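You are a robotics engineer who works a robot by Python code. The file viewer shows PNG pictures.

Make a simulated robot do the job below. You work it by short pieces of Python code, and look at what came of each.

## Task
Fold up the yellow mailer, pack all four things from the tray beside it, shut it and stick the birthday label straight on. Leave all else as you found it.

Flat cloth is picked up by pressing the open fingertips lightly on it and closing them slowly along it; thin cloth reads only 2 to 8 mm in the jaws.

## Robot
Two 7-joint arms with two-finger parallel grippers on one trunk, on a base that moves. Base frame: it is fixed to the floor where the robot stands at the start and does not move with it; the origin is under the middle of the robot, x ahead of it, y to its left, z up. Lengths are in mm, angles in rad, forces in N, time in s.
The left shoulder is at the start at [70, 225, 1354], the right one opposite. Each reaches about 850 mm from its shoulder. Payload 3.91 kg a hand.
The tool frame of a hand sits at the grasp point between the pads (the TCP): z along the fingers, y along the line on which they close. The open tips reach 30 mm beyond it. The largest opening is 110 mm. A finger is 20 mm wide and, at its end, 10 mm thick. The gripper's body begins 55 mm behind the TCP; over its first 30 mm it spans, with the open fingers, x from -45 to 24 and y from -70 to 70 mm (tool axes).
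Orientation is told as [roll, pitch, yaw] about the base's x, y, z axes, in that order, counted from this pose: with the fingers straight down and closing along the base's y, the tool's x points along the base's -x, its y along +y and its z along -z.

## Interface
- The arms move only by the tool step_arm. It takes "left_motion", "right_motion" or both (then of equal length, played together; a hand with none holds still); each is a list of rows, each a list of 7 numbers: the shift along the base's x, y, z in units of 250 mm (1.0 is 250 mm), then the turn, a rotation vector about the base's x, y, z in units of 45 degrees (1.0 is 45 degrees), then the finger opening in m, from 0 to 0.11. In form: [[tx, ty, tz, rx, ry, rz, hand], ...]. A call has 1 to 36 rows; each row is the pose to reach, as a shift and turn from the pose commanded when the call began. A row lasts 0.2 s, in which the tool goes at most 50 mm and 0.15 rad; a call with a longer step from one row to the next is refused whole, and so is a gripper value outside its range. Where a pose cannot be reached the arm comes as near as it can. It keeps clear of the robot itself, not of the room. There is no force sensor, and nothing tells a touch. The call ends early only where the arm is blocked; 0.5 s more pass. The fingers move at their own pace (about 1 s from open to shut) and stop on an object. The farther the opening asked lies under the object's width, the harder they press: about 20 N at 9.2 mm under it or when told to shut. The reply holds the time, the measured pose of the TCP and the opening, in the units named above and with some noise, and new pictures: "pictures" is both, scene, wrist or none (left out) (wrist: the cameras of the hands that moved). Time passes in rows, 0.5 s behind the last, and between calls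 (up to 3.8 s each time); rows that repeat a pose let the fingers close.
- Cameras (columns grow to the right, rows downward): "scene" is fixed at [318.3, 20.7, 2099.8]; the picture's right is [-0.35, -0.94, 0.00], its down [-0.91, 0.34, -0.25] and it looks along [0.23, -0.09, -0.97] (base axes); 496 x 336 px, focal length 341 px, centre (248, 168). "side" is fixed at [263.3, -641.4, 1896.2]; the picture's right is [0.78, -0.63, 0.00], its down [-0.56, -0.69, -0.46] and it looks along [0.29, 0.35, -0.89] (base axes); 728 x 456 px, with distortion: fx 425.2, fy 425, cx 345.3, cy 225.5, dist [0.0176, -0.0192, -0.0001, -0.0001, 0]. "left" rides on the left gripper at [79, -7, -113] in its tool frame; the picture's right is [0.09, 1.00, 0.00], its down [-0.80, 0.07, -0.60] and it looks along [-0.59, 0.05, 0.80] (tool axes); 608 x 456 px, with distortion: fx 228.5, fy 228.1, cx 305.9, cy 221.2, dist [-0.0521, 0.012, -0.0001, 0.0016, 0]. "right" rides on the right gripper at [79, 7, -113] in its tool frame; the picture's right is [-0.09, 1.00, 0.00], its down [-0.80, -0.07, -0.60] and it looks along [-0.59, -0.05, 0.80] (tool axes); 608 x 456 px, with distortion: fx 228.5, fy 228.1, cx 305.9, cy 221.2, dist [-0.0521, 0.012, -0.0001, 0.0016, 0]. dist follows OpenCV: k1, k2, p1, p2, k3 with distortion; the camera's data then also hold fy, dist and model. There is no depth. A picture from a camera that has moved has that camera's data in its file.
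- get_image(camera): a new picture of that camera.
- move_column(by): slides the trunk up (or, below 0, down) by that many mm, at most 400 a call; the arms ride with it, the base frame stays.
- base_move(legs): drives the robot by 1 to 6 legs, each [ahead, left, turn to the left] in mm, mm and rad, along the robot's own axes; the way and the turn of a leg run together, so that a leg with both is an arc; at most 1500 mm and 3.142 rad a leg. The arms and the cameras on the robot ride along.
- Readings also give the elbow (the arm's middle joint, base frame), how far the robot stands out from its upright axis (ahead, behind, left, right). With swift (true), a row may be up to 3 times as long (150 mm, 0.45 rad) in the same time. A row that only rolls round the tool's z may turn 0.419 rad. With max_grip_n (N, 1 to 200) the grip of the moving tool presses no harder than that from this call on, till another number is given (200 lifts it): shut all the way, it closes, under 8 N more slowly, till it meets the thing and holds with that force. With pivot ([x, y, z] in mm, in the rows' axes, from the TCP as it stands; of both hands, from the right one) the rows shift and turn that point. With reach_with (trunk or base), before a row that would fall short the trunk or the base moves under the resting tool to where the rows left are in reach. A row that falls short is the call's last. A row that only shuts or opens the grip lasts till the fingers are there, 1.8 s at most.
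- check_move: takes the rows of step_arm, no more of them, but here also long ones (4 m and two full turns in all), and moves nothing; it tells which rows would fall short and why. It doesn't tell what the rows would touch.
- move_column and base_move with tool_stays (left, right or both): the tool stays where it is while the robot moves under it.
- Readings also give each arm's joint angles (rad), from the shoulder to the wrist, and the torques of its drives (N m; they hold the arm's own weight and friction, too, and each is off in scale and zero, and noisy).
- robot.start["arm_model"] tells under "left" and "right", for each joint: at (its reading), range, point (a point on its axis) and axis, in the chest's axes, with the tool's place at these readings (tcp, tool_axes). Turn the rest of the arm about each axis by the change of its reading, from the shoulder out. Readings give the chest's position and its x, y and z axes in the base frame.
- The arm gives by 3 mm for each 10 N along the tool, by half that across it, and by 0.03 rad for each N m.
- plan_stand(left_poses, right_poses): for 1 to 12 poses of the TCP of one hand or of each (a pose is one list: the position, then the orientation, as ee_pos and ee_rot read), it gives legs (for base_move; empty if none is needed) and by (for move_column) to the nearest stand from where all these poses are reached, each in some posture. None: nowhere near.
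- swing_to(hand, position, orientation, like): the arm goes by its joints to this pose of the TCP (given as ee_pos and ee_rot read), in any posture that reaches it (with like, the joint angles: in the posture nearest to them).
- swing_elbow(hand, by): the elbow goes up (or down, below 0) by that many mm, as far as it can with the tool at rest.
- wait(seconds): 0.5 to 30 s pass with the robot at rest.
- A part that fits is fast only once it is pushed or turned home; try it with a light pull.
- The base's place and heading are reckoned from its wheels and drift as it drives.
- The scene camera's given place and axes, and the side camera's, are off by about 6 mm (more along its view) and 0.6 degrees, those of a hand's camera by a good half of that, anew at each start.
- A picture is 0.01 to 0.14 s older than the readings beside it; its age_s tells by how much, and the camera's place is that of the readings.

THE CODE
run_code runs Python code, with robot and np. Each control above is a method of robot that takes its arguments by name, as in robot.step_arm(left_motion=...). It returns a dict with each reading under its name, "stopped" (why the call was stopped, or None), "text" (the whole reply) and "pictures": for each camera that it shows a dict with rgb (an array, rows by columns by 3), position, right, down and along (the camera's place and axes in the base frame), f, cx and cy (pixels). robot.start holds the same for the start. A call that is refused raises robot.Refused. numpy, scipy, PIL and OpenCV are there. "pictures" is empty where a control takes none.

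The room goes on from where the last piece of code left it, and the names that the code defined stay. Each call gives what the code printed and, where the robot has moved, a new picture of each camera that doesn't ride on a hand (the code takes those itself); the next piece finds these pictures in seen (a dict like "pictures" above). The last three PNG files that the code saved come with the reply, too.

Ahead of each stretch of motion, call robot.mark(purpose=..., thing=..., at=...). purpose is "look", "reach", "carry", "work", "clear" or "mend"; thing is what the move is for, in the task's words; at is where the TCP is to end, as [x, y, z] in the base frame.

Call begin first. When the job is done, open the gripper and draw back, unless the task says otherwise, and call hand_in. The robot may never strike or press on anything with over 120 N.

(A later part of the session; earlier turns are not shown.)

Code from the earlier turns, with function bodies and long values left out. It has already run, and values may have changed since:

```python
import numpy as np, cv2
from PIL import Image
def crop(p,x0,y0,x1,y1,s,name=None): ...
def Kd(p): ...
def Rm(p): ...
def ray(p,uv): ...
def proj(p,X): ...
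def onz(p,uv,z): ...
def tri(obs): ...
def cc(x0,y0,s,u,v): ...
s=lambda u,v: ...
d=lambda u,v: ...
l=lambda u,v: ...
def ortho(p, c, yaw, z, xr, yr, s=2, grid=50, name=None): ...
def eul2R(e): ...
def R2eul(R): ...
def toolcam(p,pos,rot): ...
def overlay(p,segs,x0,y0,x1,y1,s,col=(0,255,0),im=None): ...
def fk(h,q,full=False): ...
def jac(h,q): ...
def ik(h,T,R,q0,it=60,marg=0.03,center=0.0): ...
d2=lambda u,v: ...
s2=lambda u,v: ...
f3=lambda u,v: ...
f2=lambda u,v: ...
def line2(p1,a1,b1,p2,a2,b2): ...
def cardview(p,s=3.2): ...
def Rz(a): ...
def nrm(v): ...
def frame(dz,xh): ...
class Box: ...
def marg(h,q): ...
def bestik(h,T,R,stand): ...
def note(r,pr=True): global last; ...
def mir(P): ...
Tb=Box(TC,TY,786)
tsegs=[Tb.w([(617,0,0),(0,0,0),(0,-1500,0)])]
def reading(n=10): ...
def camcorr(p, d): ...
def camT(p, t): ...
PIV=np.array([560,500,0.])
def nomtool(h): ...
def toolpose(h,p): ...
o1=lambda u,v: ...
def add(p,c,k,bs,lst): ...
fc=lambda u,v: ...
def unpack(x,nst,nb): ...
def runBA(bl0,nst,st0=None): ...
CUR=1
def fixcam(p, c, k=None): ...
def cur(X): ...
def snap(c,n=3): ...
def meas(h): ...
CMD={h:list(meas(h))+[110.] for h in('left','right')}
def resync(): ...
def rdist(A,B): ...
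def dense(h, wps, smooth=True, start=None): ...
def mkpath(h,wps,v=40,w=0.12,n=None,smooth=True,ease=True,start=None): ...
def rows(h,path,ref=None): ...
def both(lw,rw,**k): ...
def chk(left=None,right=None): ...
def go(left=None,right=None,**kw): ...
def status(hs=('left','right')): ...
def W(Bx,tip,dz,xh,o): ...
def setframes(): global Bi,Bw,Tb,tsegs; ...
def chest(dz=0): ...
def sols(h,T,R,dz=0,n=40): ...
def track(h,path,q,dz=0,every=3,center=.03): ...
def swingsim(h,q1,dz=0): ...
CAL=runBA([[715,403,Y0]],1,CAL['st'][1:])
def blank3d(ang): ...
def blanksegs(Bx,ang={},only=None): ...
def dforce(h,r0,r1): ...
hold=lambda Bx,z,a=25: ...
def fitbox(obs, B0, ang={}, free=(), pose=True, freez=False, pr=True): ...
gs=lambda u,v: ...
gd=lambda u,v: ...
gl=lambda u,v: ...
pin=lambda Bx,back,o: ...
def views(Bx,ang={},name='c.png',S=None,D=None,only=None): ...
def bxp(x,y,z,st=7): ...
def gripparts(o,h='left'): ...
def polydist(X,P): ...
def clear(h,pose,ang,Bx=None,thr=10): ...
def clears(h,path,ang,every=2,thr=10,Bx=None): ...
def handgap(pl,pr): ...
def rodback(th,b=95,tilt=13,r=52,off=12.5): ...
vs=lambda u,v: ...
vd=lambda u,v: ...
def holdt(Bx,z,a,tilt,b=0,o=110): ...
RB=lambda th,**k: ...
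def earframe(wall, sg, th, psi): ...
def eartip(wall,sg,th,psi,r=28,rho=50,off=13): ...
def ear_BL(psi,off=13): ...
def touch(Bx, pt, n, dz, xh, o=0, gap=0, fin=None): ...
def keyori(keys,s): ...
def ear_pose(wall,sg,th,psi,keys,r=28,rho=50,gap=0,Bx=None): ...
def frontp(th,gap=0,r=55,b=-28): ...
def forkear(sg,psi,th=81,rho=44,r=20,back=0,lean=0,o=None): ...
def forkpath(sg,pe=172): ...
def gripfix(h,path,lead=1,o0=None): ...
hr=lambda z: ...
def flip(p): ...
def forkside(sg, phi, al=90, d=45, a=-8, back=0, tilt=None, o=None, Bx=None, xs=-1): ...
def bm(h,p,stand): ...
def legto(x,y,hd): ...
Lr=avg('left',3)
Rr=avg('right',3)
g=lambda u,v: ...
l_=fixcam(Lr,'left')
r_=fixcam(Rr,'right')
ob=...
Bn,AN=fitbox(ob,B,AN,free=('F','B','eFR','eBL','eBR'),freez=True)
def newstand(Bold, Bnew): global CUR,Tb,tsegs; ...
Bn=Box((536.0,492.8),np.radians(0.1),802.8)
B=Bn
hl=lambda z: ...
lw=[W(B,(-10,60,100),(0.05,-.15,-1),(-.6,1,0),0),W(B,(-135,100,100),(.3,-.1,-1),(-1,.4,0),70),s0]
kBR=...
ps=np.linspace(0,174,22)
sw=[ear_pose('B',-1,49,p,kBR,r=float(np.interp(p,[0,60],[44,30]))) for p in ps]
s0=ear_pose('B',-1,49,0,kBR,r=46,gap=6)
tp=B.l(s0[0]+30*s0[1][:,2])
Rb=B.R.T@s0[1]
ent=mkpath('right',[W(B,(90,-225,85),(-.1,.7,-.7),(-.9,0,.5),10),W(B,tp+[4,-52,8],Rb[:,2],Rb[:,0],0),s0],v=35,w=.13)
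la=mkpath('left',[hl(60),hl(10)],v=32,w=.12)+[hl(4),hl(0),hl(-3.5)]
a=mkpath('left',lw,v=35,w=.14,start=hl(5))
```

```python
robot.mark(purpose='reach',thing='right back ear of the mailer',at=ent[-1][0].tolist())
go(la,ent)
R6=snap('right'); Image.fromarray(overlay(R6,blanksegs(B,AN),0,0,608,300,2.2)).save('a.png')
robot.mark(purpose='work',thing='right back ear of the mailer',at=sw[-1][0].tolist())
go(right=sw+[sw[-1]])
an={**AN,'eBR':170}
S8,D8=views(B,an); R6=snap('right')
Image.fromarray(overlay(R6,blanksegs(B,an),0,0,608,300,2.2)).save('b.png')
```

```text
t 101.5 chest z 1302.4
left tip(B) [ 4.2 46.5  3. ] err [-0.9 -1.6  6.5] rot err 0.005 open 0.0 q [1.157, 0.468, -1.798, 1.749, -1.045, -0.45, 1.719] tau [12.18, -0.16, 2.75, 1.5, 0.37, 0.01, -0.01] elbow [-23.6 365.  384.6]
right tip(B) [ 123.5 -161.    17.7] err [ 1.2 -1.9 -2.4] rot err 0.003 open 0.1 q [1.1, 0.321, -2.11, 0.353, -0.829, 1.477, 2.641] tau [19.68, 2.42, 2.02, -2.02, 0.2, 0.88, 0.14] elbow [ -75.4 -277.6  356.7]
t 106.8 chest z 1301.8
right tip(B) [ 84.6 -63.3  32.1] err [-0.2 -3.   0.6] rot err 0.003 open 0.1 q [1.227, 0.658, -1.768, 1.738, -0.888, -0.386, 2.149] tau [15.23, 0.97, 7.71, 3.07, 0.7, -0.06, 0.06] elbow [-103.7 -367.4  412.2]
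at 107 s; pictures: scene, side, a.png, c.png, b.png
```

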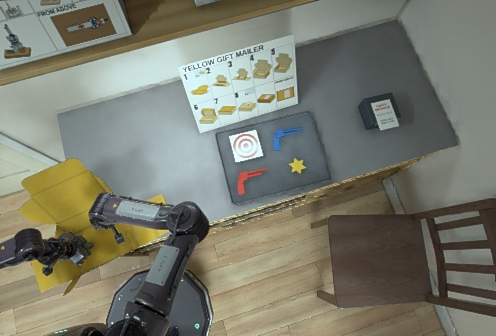

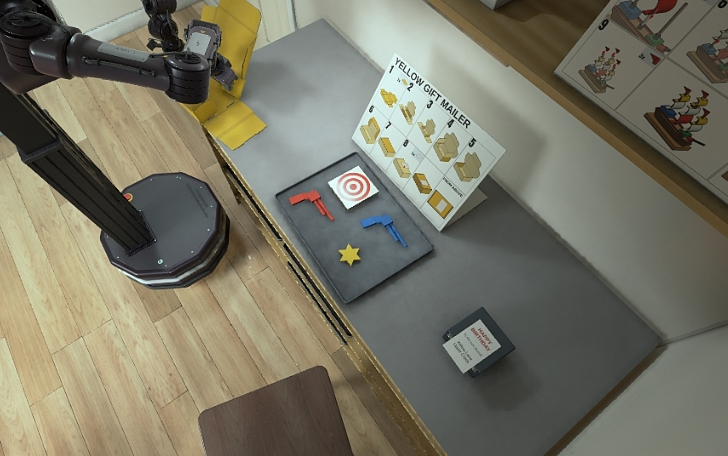

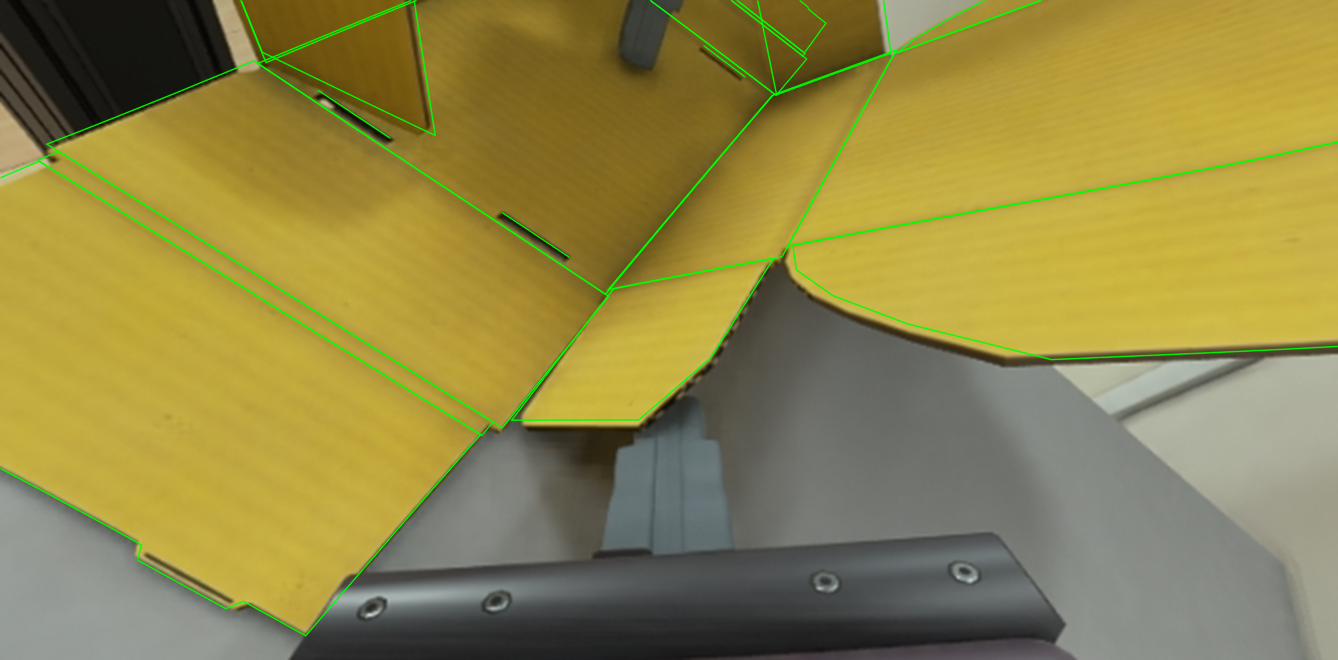

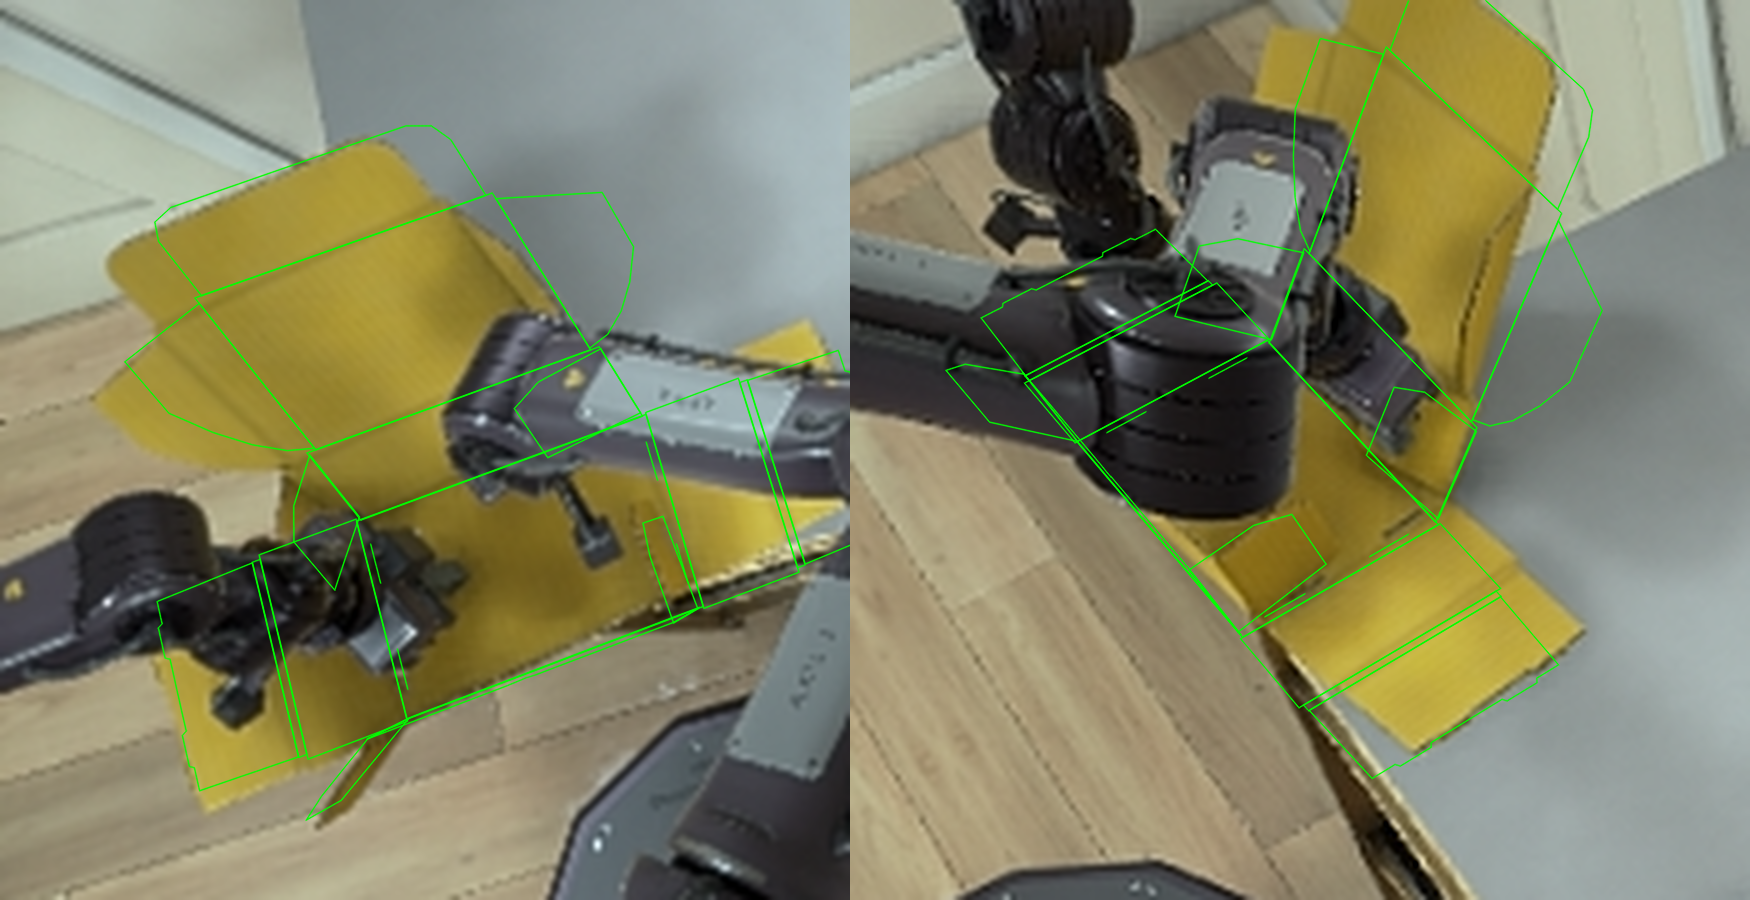

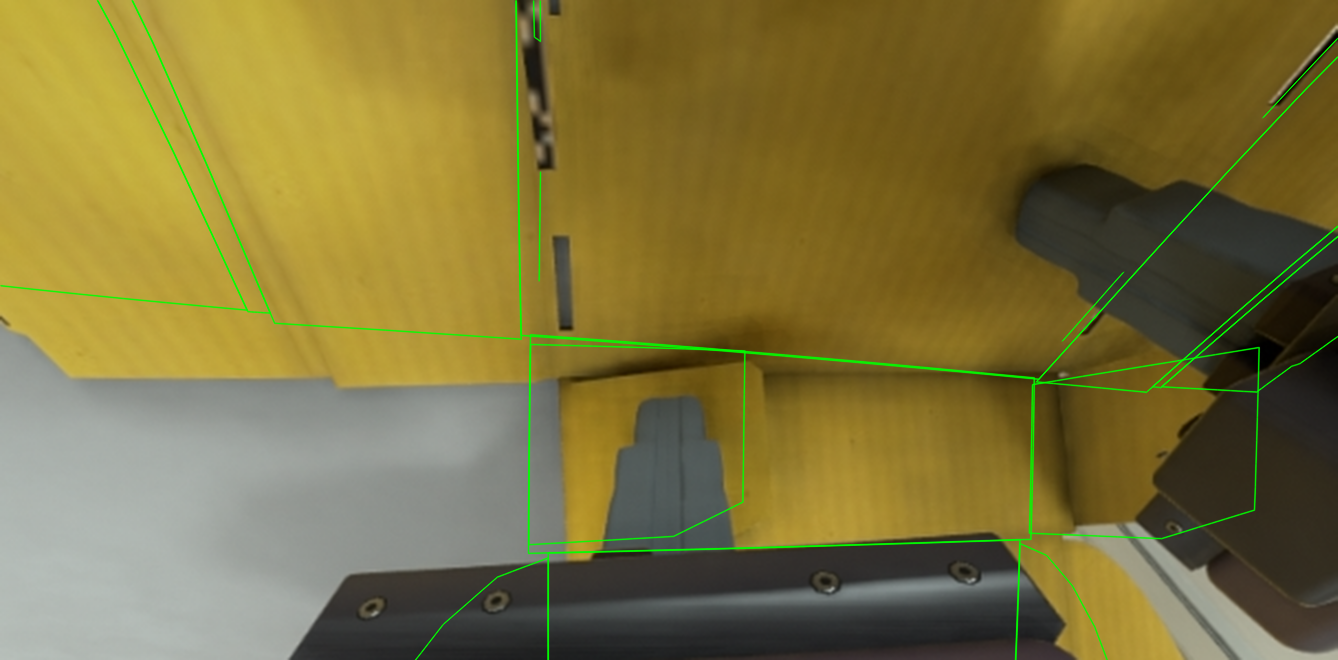

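```python
g=lambda u,v:cc(0,0,2.2,u,v); L6=snap('left')
ob=[(R6,'base',(25.3,-106.3),g(561,237)),(R6,'base',(56.4,-106.3),g(566,330)),(R6,'base',(-24.5,-106.3),g(554,14)),(R6,'base',(-24.5,106.3),g(1273,104)),(R6,'iR',(71,-263.3),g(72,377)),(R6,'oR',(77.5,-185.5),g(336,386)),(R6,'base',(56.4,106.3),g(1087,333)),(S8,'iR',(71,-263.3),vs(808,320)),(S8,'iL',(-71,263.3),vs(208,812)),(D8,'iR',(71,-263.3),vd(1586,627)),(D8,'iR',(-71,-263.3),vd(1417,751)),
(S8,'wL',(270,167),vs(95,402)),(D8,'wL',(270,167),vd(1273,29)),(S8,'lid',(298,100),vs(163,335)),(D8,'lid',(298,100),vd(1338,41)),(D8,'lid',(298,-100),vd(1532,180)),(R6,'eBR',(79,-182),g(752,363))]
Bn,an=fitbox(ob[:6]+ob[7:],B,{**AN,'eBR':160},free=('B','eBR','lid'))
Bn,an=fitbox([(D8,'wR',(270,-167),vd(1486,240)),(D8,'wR',(220,-167),vd(1462,322))],Bn,{**an,'wR':90},free=('wR',),pose=False)
views(Bn,an,S=S8,D=D8); Image.fromarray(overlay(L6,blanksegs(Bn,an),0,0,608,456,2)).save('a.png')
T,R=meas('right'); print(clear('right',(T,R,0),an,Bn,thr=25))
for th in(49,60,70): print(th,[ (round(ps[i]),{k:v for k,v in clear('right',sw[i],{**AN,'B':th,'eBR':ps[i]},thr=8).items() if 'fin' not in k}) for i in range(0,14,2)])
```

```text
c [542.6 496.3 802.8] yaw 5.60 in Tb [ 52.  -81.    2.3] 8.81 {'B': 45.2, 'eBL': 84.0, 'F': 81.0, 'eFL': -31.3, 'eFR': 91.5, 'eBR': 139.0, 'lid': 13.5} res [0.4 0.5 1.6 0.9 1.  1.2 0.6 0.6 0.5 0.5 0.5 0.7 0.4 2.5 0.7 0.2]
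c [542.6 496.3 802.8] yaw 5.60 in Tb [ 52.  -81.    2.3] 8.81 {'B': 45.2, 'eBL': 84.0, 'F': 81.0, 'eFL': -31.3, 'eFR': 91.5, 'eBR': 139.0, 'lid': 13.5, 'wR': 63.7} res [0.8 0.5]
{'fin+:B': 21, 'fin+:eBR': 0, 'fin-:B': 19, 'fin-:eBR': 0}
49 [(0, {}), (17, {}), (33, {}), (50, {}), (66, {}), (83, {}), (99, {})]
60 [(0, {}), (17, {}), (33, {}), (50, {}), (66, {}), (83, {}), (99, {})]
70 [(0, {}), (17, {}), (33, {'rail:wR': 5}), (50, {}), (66, {'body:wR': 6}), (83, {}), (99, {})]
at 107 s; pictures: c.png, a.png
```

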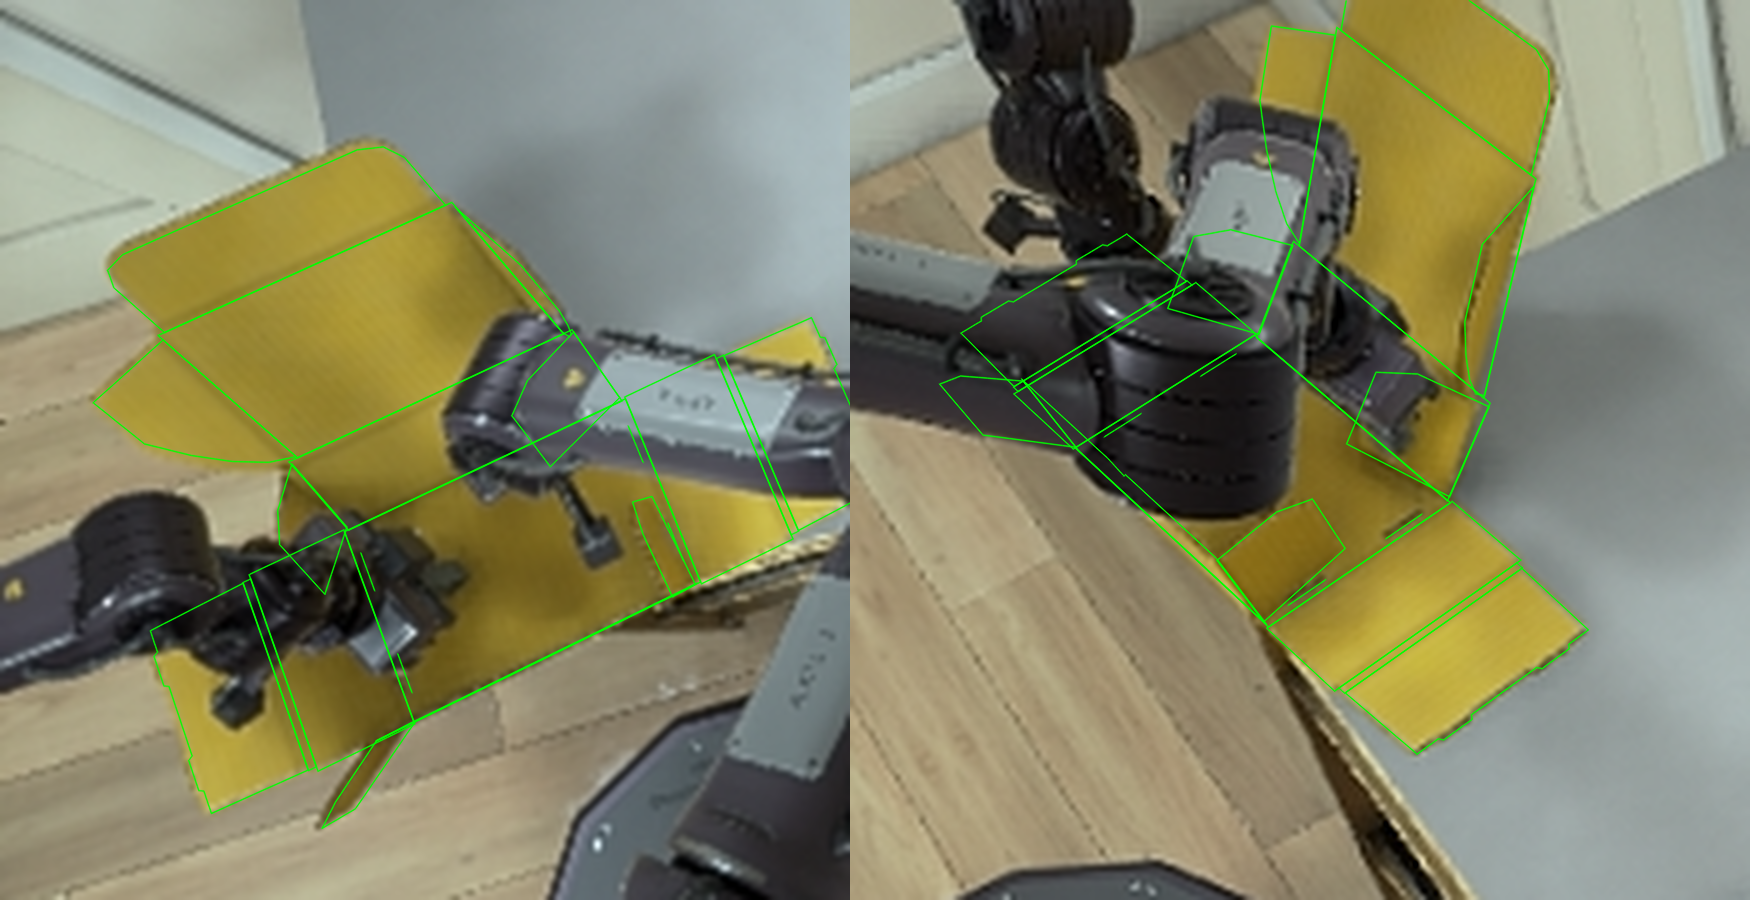

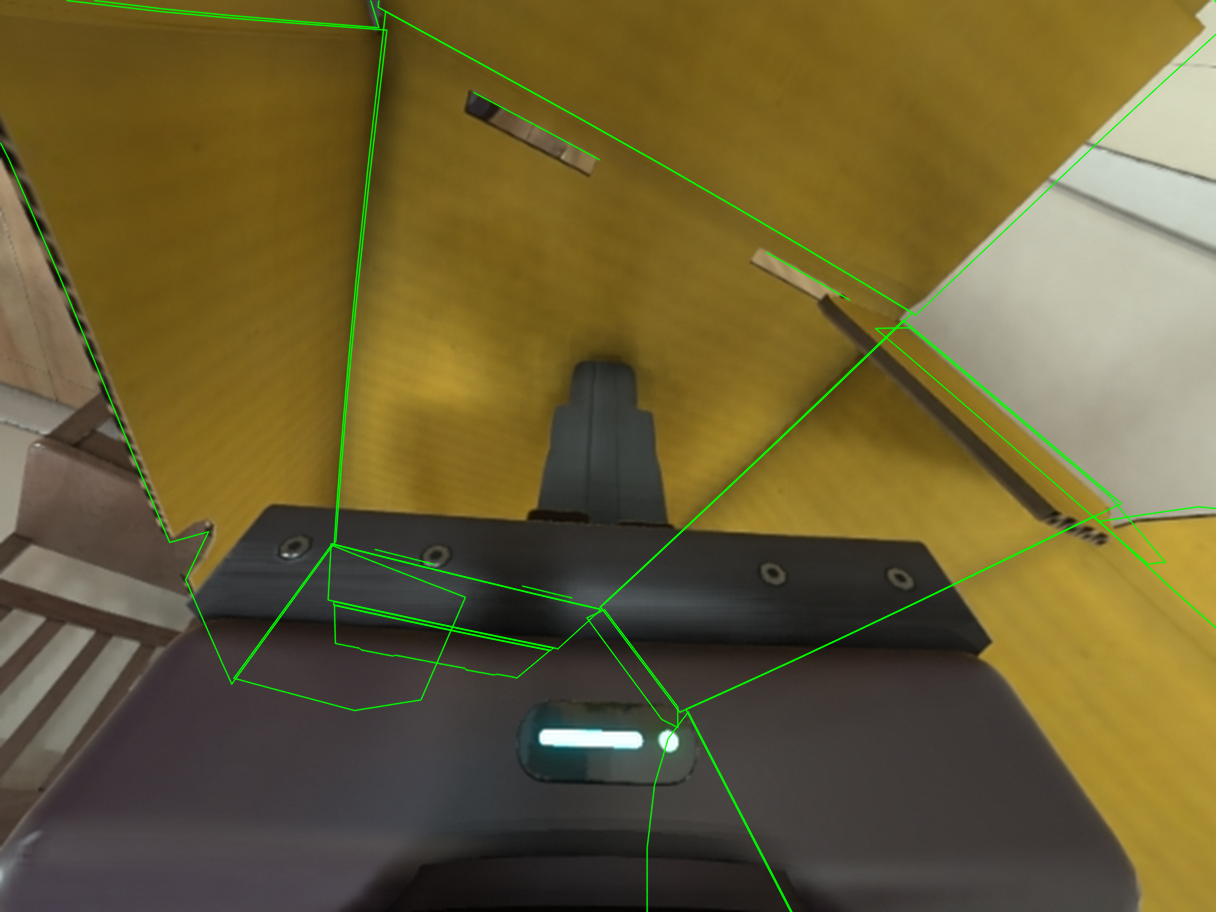

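```python
B=Bn; AN=dict(an); AN['eBL']=92
T,R,o=CMD['right']; Rb=B.R.T@R
k2=[(90,(.42,.1,-.9),(-1,-.1,0)),(135,Rb[:,2],Rb[:,0]),(175,Rb[:,2],Rb[:,0])]
fin=[ear_pose('B',-1,44,p,k2,r=30) for p in(148,156,164,171,171)]
rel=[ear_pose('B',-1,44,p,k2,r=30) for p in(160,146,132,118,104,90,78)]
hr=lambda z,o=64:W(B,(0,-38,z),(0.06,0,-1),(-1,0,0),o)
tp=B.l(rel[-1][0]+30*rel[-1][1][:,2]); print(tp)
rb_=mkpath('right',[W(B,(18,-118,100),(.4,.05,-.9),(-1,0,0),10),W(B,(0,-55,100),(.2,0,-1),(-1,0,0),64),hr(60),hr(9)],start=rel[-1],v=30)+[hr(3),hr(-1.5),hr(-5)]
clears('right',fin+rel,{**AN,'eBR':0},every=1,thr=12); clears('right',rb_[:-3],{**AN,'eBR':86},every=1,thr=10)
def eartop(th,sg,rho=42,up=0,fw=0):
    f,x,e,n=earframe('B',sg,th,92); return f+(70.5-3*rho/49+up)*x+(rho+fw)*e,x
def pulltop(th,up=0,fw=0):
    p,x=eartop(th,1,up=up,fw=fw); tl=np.radians(np.interp(th,[45,85],[5,24]))
    return touch(B,p,-x,(np.sin(tl),-.12,-np.cos(tl)),(-.8,.6,0))
T,R,o=CMD['left']; l0=[(T+[0,0,10],R,o)]
tp=B.l(pulltop(44,up=14)[0]+30*pulltop(44,up=14)[1][:,2]); print(tp)
lb_=l0+mkpath('left',[W(B,(10,75,95),(0.08,-.15,-1),(-.6,1,0),0),W(B,(65,106,112),(0.08,-.12,-1),(-.8,.6,0),0),pulltop(44,up=12)],start=l0[-1],v=30)
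ths=np.linspace(44,84,9); pl=[pulltop(t,up=-1.5) for t in ths]
clears('left',lb_[1:],{**AN,'eBR':86},every=1,thr=10); clears('left',pl,lambda i:{**AN,'eBR':86,'B':ths[i]},every=2,thr=15); clears('right',[hr(1)]*9,lambda i:{**AN,'eBR':86,'B':ths[i]},every=2,thr=14)
print(len(lb_),len(rb_),[round(handgap(lb_[min(i,len(lb_)-1)],q)) for i,q in enumerate(rb_)],[round(handgap(p,hr(1))) for p in pl])
chk(left=[tuple(CMD['left'])]*12+lb_+[lb_[-1]]*(len(rb_)-len(lb_))+pl,right=fin+rel+rb_+[rb_[-1]]*(len(pl)+max(0,len(lb_)-len(rb_))))
```

```text
[  65.4 -131.6   53.7]
right 3 [ 87.1 -60.8  31.2] {'fin+:B': 9, 'fin-:B': 7}
right 4 [ 87.1 -60.8  31.2] {'fin+:B': 9, 'fin-:B': 7}
right 0 [  49.2 -129.5   71.7] {'fin+:eBR': 5}
right 8 [ -0. -38.   9.] {'fin+:base': 8, 'fin-:base': 8}
[113.5 107.5  94. ]
left 0 [102.3 107.5  83.3] {'fin+:eBL': 7, 'fin-:eBL': 1}
left 2 [ 86.8 107.5  85.8] {'fin+:eBL': 6, 'fin-:eBL': 1}
left 4 [ 71.3 107.5  85.5] {'fin+:eBL': 6, 'fin-:eBL': 1}
left 6 [ 56.1 107.5  82.4] {'fin+:eBL': 5, 'fin-:eBL': 2}
left 8 [ 41.9 107.5  76.6] {'fin+:eBL': 5, 'fin-:eBL': 2, 'rail:wL': 11, 'body:lid': 11, 'body:wL': 11}
right 0 [ -0. -38.   1.] {'fin+:base': 0, 'fin+:TABLE': 3, 'fin-:base': 0, 'fin-:TABLE': 3}
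right 2 [ -0. -38.   1.] {'fin+:base': 0, 'fin+:TABLE': 3, 'fin-:base': 0, 'fin-:TABLE': 3}
right 4 [ -0. -38.   1.] {'fin+:base': 0, 'fin+:TABLE': 3, 'fin-:base': 0, 'fin-:TABLE': 3}
right 6 [ -0. -38.   1.] {'fin+:base': 0, 'fin+:TABLE': 3, 'fin-:base': 0, 'fin-:TABLE': 3}
right 8 [ -0. -38.   1.] {'fin+:base': 0, 'fin+:TABLE': 3, 'fin-:base': 0, 'fin-:TABLE': 3}
11 12 [76, 76, 73, 52, 27, 27, 41, 53, 68, 78, 84, 85] [75, 69, 63, 58, 53, 51, 50, 49, 48]
every row is in reach
at 107 s; pictures: scene, side
```

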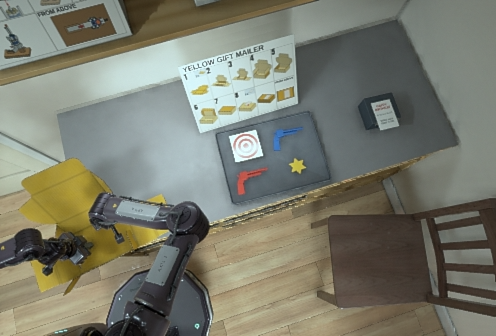

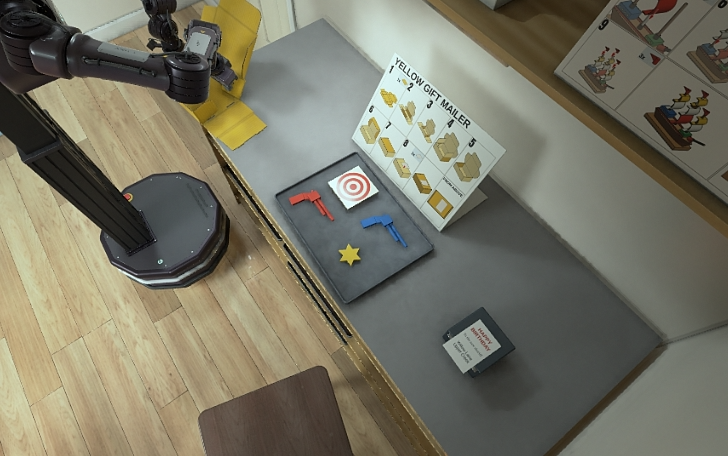

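```python
def pulltop(th,up=0,fw=0):
    p,x=eartop(th,1,rho=33,up=up,fw=fw); tl=np.radians(np.interp(th,[45,85],[8,28]))
    return touch(B,p,-x,(np.sin(tl),-.12,-np.cos(tl)),(-.8,.6,0))
go(right=fin+rel)
lb_=l0+mkpath('left',[W(B,(10,78,95),(0.08,-.15,-1),(-.6,1,0),0),W(B,(70,106,115),(0.1,-.12,-1),(-.8,.6,0),0),pulltop(44,up=12)],start=l0[-1],v=32)
clears('left',lb_[1:],{**AN,'eBR':86},every=1,thr=10)
robot.mark(purpose='reach',thing='base and left back ear of the mailer',at=rb_[-1][0].tolist())
go(lb_,[rel[-1]]+rb_)
an={**AN,'eBR':86}
S8,D8=views(B,an); R6=snap('right'); L6=snap('left')
Image.fromarray(overlay(L6,blanksegs(B,an),0,0,608,300,2.2)).save('a.png');Image.fromarray(overlay(R6,blanksegs(B,an),0,0,608,300,2.2)).save('b.png')
```

```text
t 109.6 chest z 1301.5
right tip(B) [  65.8 -134.7   52.3] err [ 0.3 -3.  -1.4] rot err 0.003 open 0.1 q [1.216, 0.897, -1.799, 1.941, -0.712, -0.593, 2.082] tau [12.91, 2.12, 7.34, 4.19, 0.86, -0.29, 0.05] elbow [-198.7 -401.2  424.8]
t 113.1 chest z 1303.3
left tip(B) [119.  106.   85.9] err [ 0.1 -1.9 -0.9] rot err 0.006 open 0.0 q [1.353, 0.648, -1.702, 1.735, -1.176, -0.302, 2.138] tau [23.03, 0.24, 7.35, 1.33, 0.21, -0.28, 0.02] elbow [  7.3 408.  446.6]
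right tip(B) [  2.1 -39.2   0.5] err [ 2.1 -1.3  5.5] rot err 0.003 open 63.1 q [1.204, 0.405, -1.827, 1.676, -1.169, -0.426, 2.623] tau [10.36, -0.86, 3.17, 1.35, 0.6, -0.17, 0.07] elbow [-104.8 -299.   392.8]
at 113 s; pictures: scene, side, c.png, a.png, b.png
```

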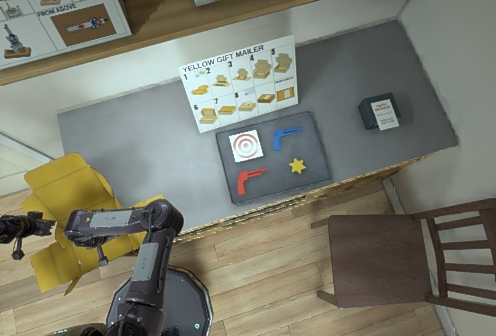

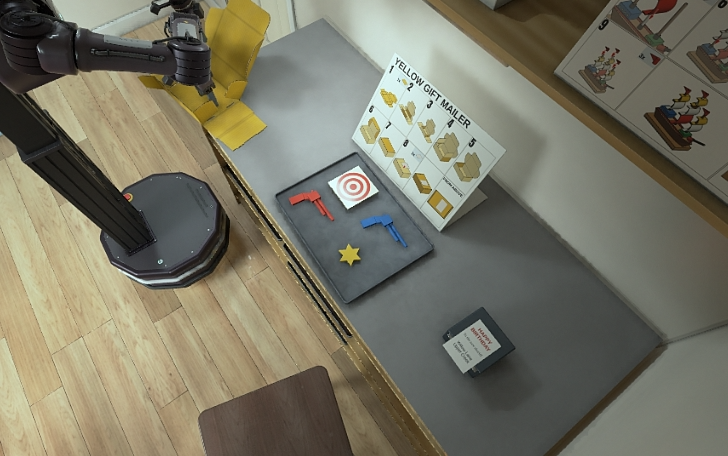

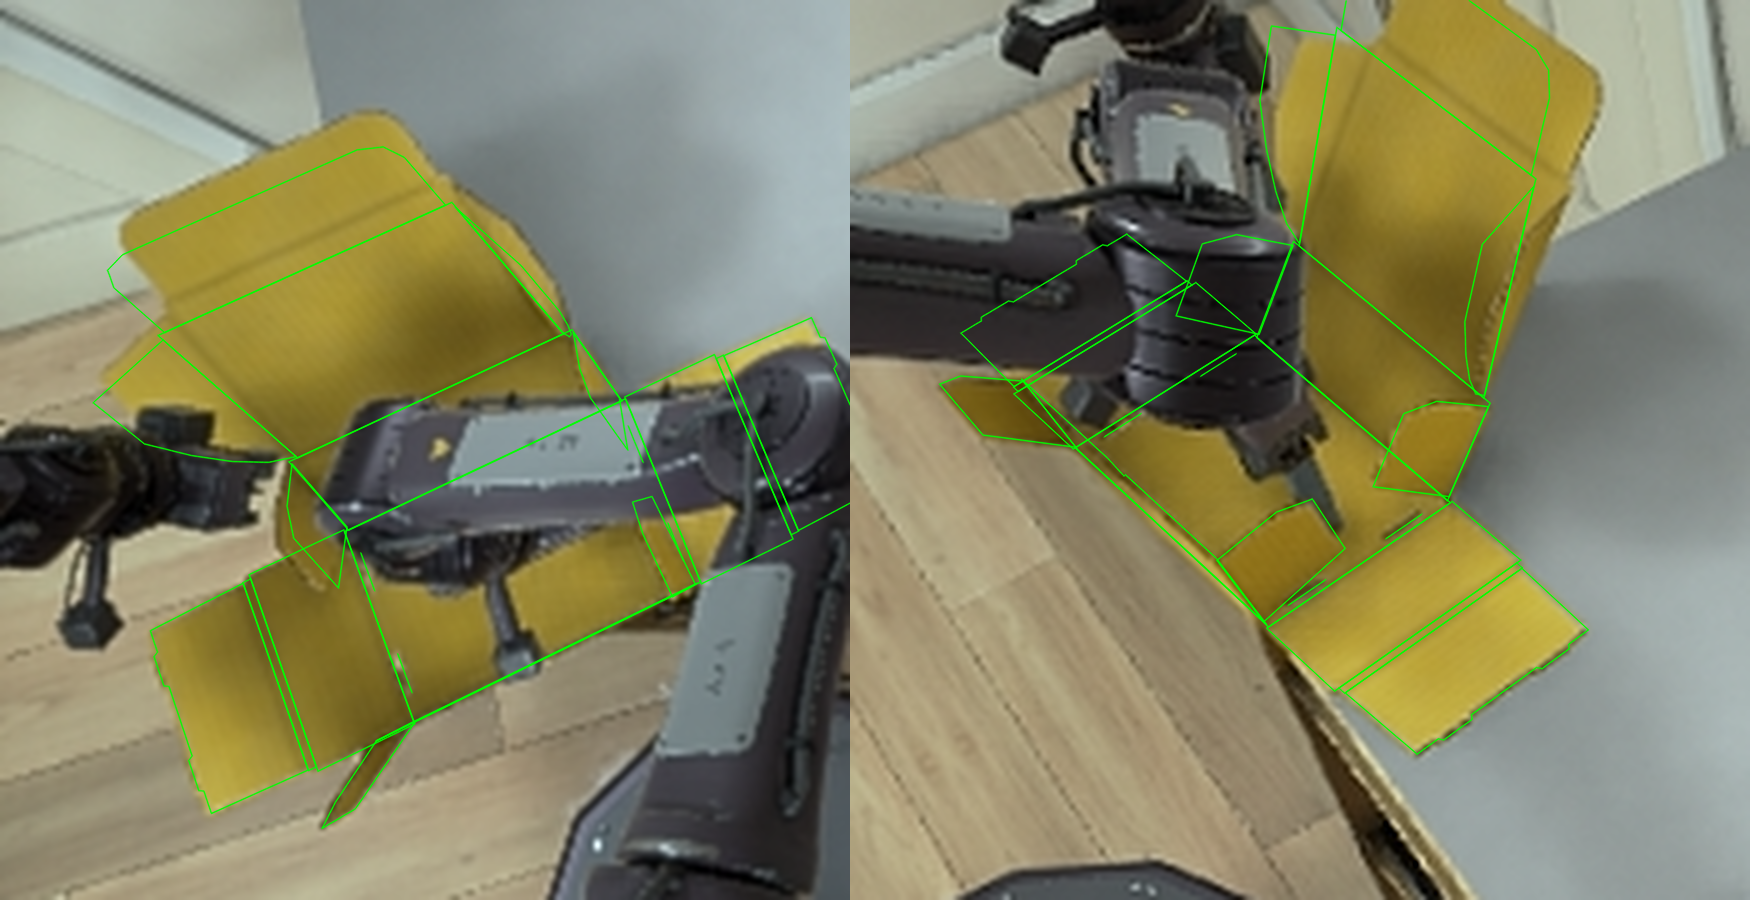

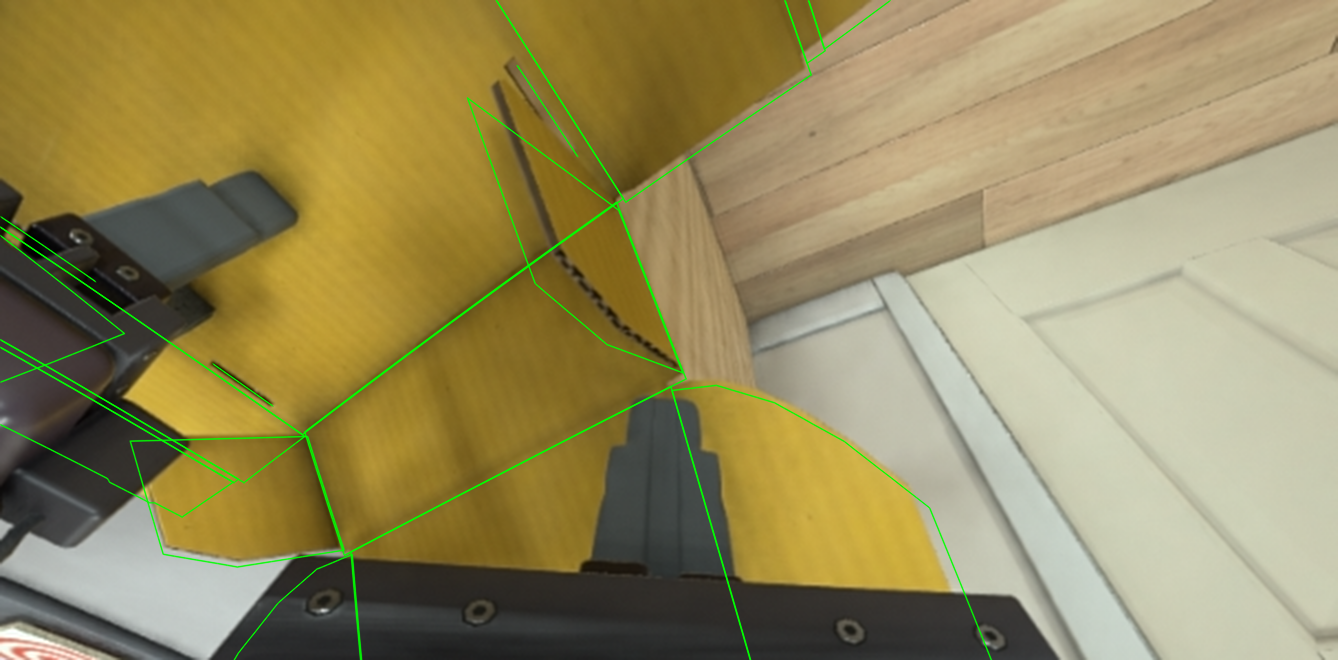

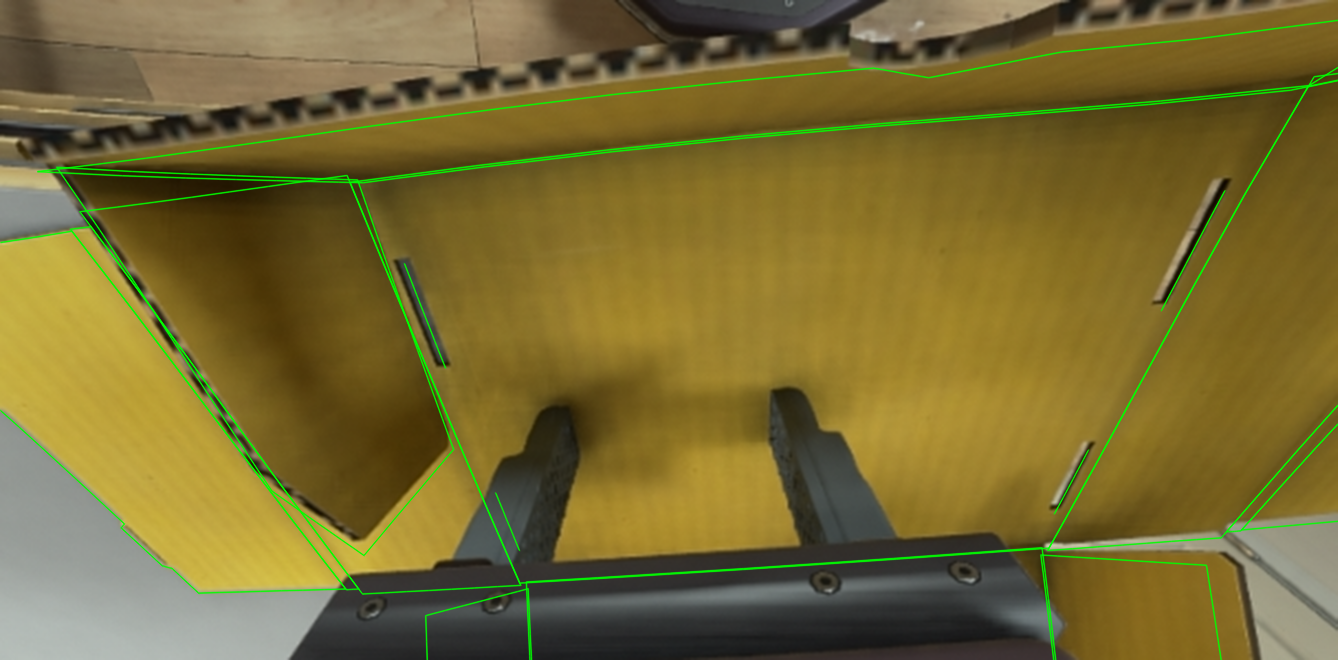

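```python
g=lambda u,v:cc(0,0,2.2,u,v)
ob=[(S8,'wL',(270,167),vs(101,373)),(D8,'wL',(270,167),vd(1301,44)),(S8,'lid',(298,100),vs(168,306)),(S8,'lid',(298,-100),vs(436,176)),(D8,'lid',(298,100),vd(1377,48)),(D8,'lid',(298,-100),vd(1567,178)),(L6,'eBL',(79,182),g(494,85)),(L6,'B',(149.3,109),g(680,373)),(L6,'eBR',(131.5,-182),g(167,546)),(L6,'B',(149.3,-109),g(345,550))]
_,AN=fitbox(ob,B,{**AN,'eBR':86},free=('B','lid','eBL','eBR'),pose=False); AN['F']=80
def eartop(th,sg,rho=42,up=0,fw=0,psi=84):
    f,x,e,n=earframe('B',sg,th,psi); return f+(70.5-3*rho/49+up)*x+(rho+fw)*e,x
ths=np.linspace(46,86,9); pl=[pulltop(44,up=4)]+[pulltop(t,up=-1.5) for t in ths]
up_=[pulltop(82,up=5),pulltop(74,up=14),pulltop(74,up=30)]
clears('left',pl[1:],lambda i:{**AN,'B':ths[i]},every=2,thr=15); clears('right',[hr(1)]*9,lambda i:{**AN,'B':ths[i]},every=4,thr=14)
robot.mark(purpose='work',thing='back wall of the mailer',at=pl[-1][0].tolist())
go(left=pl)
an={**AN,'B':86}; L6=snap('left'); Image.fromarray(overlay(L6,blanksegs(B,an),0,0,608,300,2.2)).save('a.png'); views(B,an);
```

```text
c [542.6 496.3 802.8] yaw 5.60 in Tb [ 52.  -81.    2.3] 8.81 {'B': 44.7, 'eBL': 85.6, 'F': 81.0, 'eFL': -31.3, 'eFR': 91.5, 'eBR': 90.1, 'lid': 1.9, 'wR': 63.7} res [0.9 2.3 0.3 2.3 2.1 0.9 3.2 2.8 2.5 2.1]
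left 0 [106.5 112.4  78.3] {'fin+:eBL': 7, 'fin-:eBL': 1}
left 2 [ 91.9 112.4  81.8] {'fin+:eBL': 7, 'fin-:eBL': 1}
left 4 [ 77.  112.4  82.5] {'fin+:eBL': 6, 'fin-:eBL': 1}
left 6 [ 62.4 112.4  80.5] {'fin+:eBL': 6, 'fin-:eBL': 1}
left 8 [ 48.4 112.4  75.9] {'fin+:eBL': 6, 'fin-:eBL': 1}
right 0 [ -0. -38.   1.] {'fin+:base': 0, 'fin+:TABLE': 3, 'fin-:base': 0, 'fin-:TABLE': 3}
right 4 [ -0. -38.   1.] {'fin+:base': 0, 'fin+:TABLE': 3, 'fin-:base': 0, 'fin-:TABLE': 3}
right 8 [ -0. -38.   1.] {'fin+:base': 0, 'fin+:TABLE': 3, 'fin-:base': 0, 'fin-:TABLE': 3}
t 115.7 chest z 1301.0
left tip(B) [ 47.5 110.2  76.3] err [-1.  -2.3  0.4] rot err 0.002 open 0.0 q [1.267, 0.689, -1.862, 2.121, -1.073, -0.932, 2.328] tau [15.16, 1.45, 5.5, 2.36, 0.32, -0.44, -0.06] elbow [ -6.  425.  420.2]
at 116 s; pictures: scene, side, a.png, c.png
```

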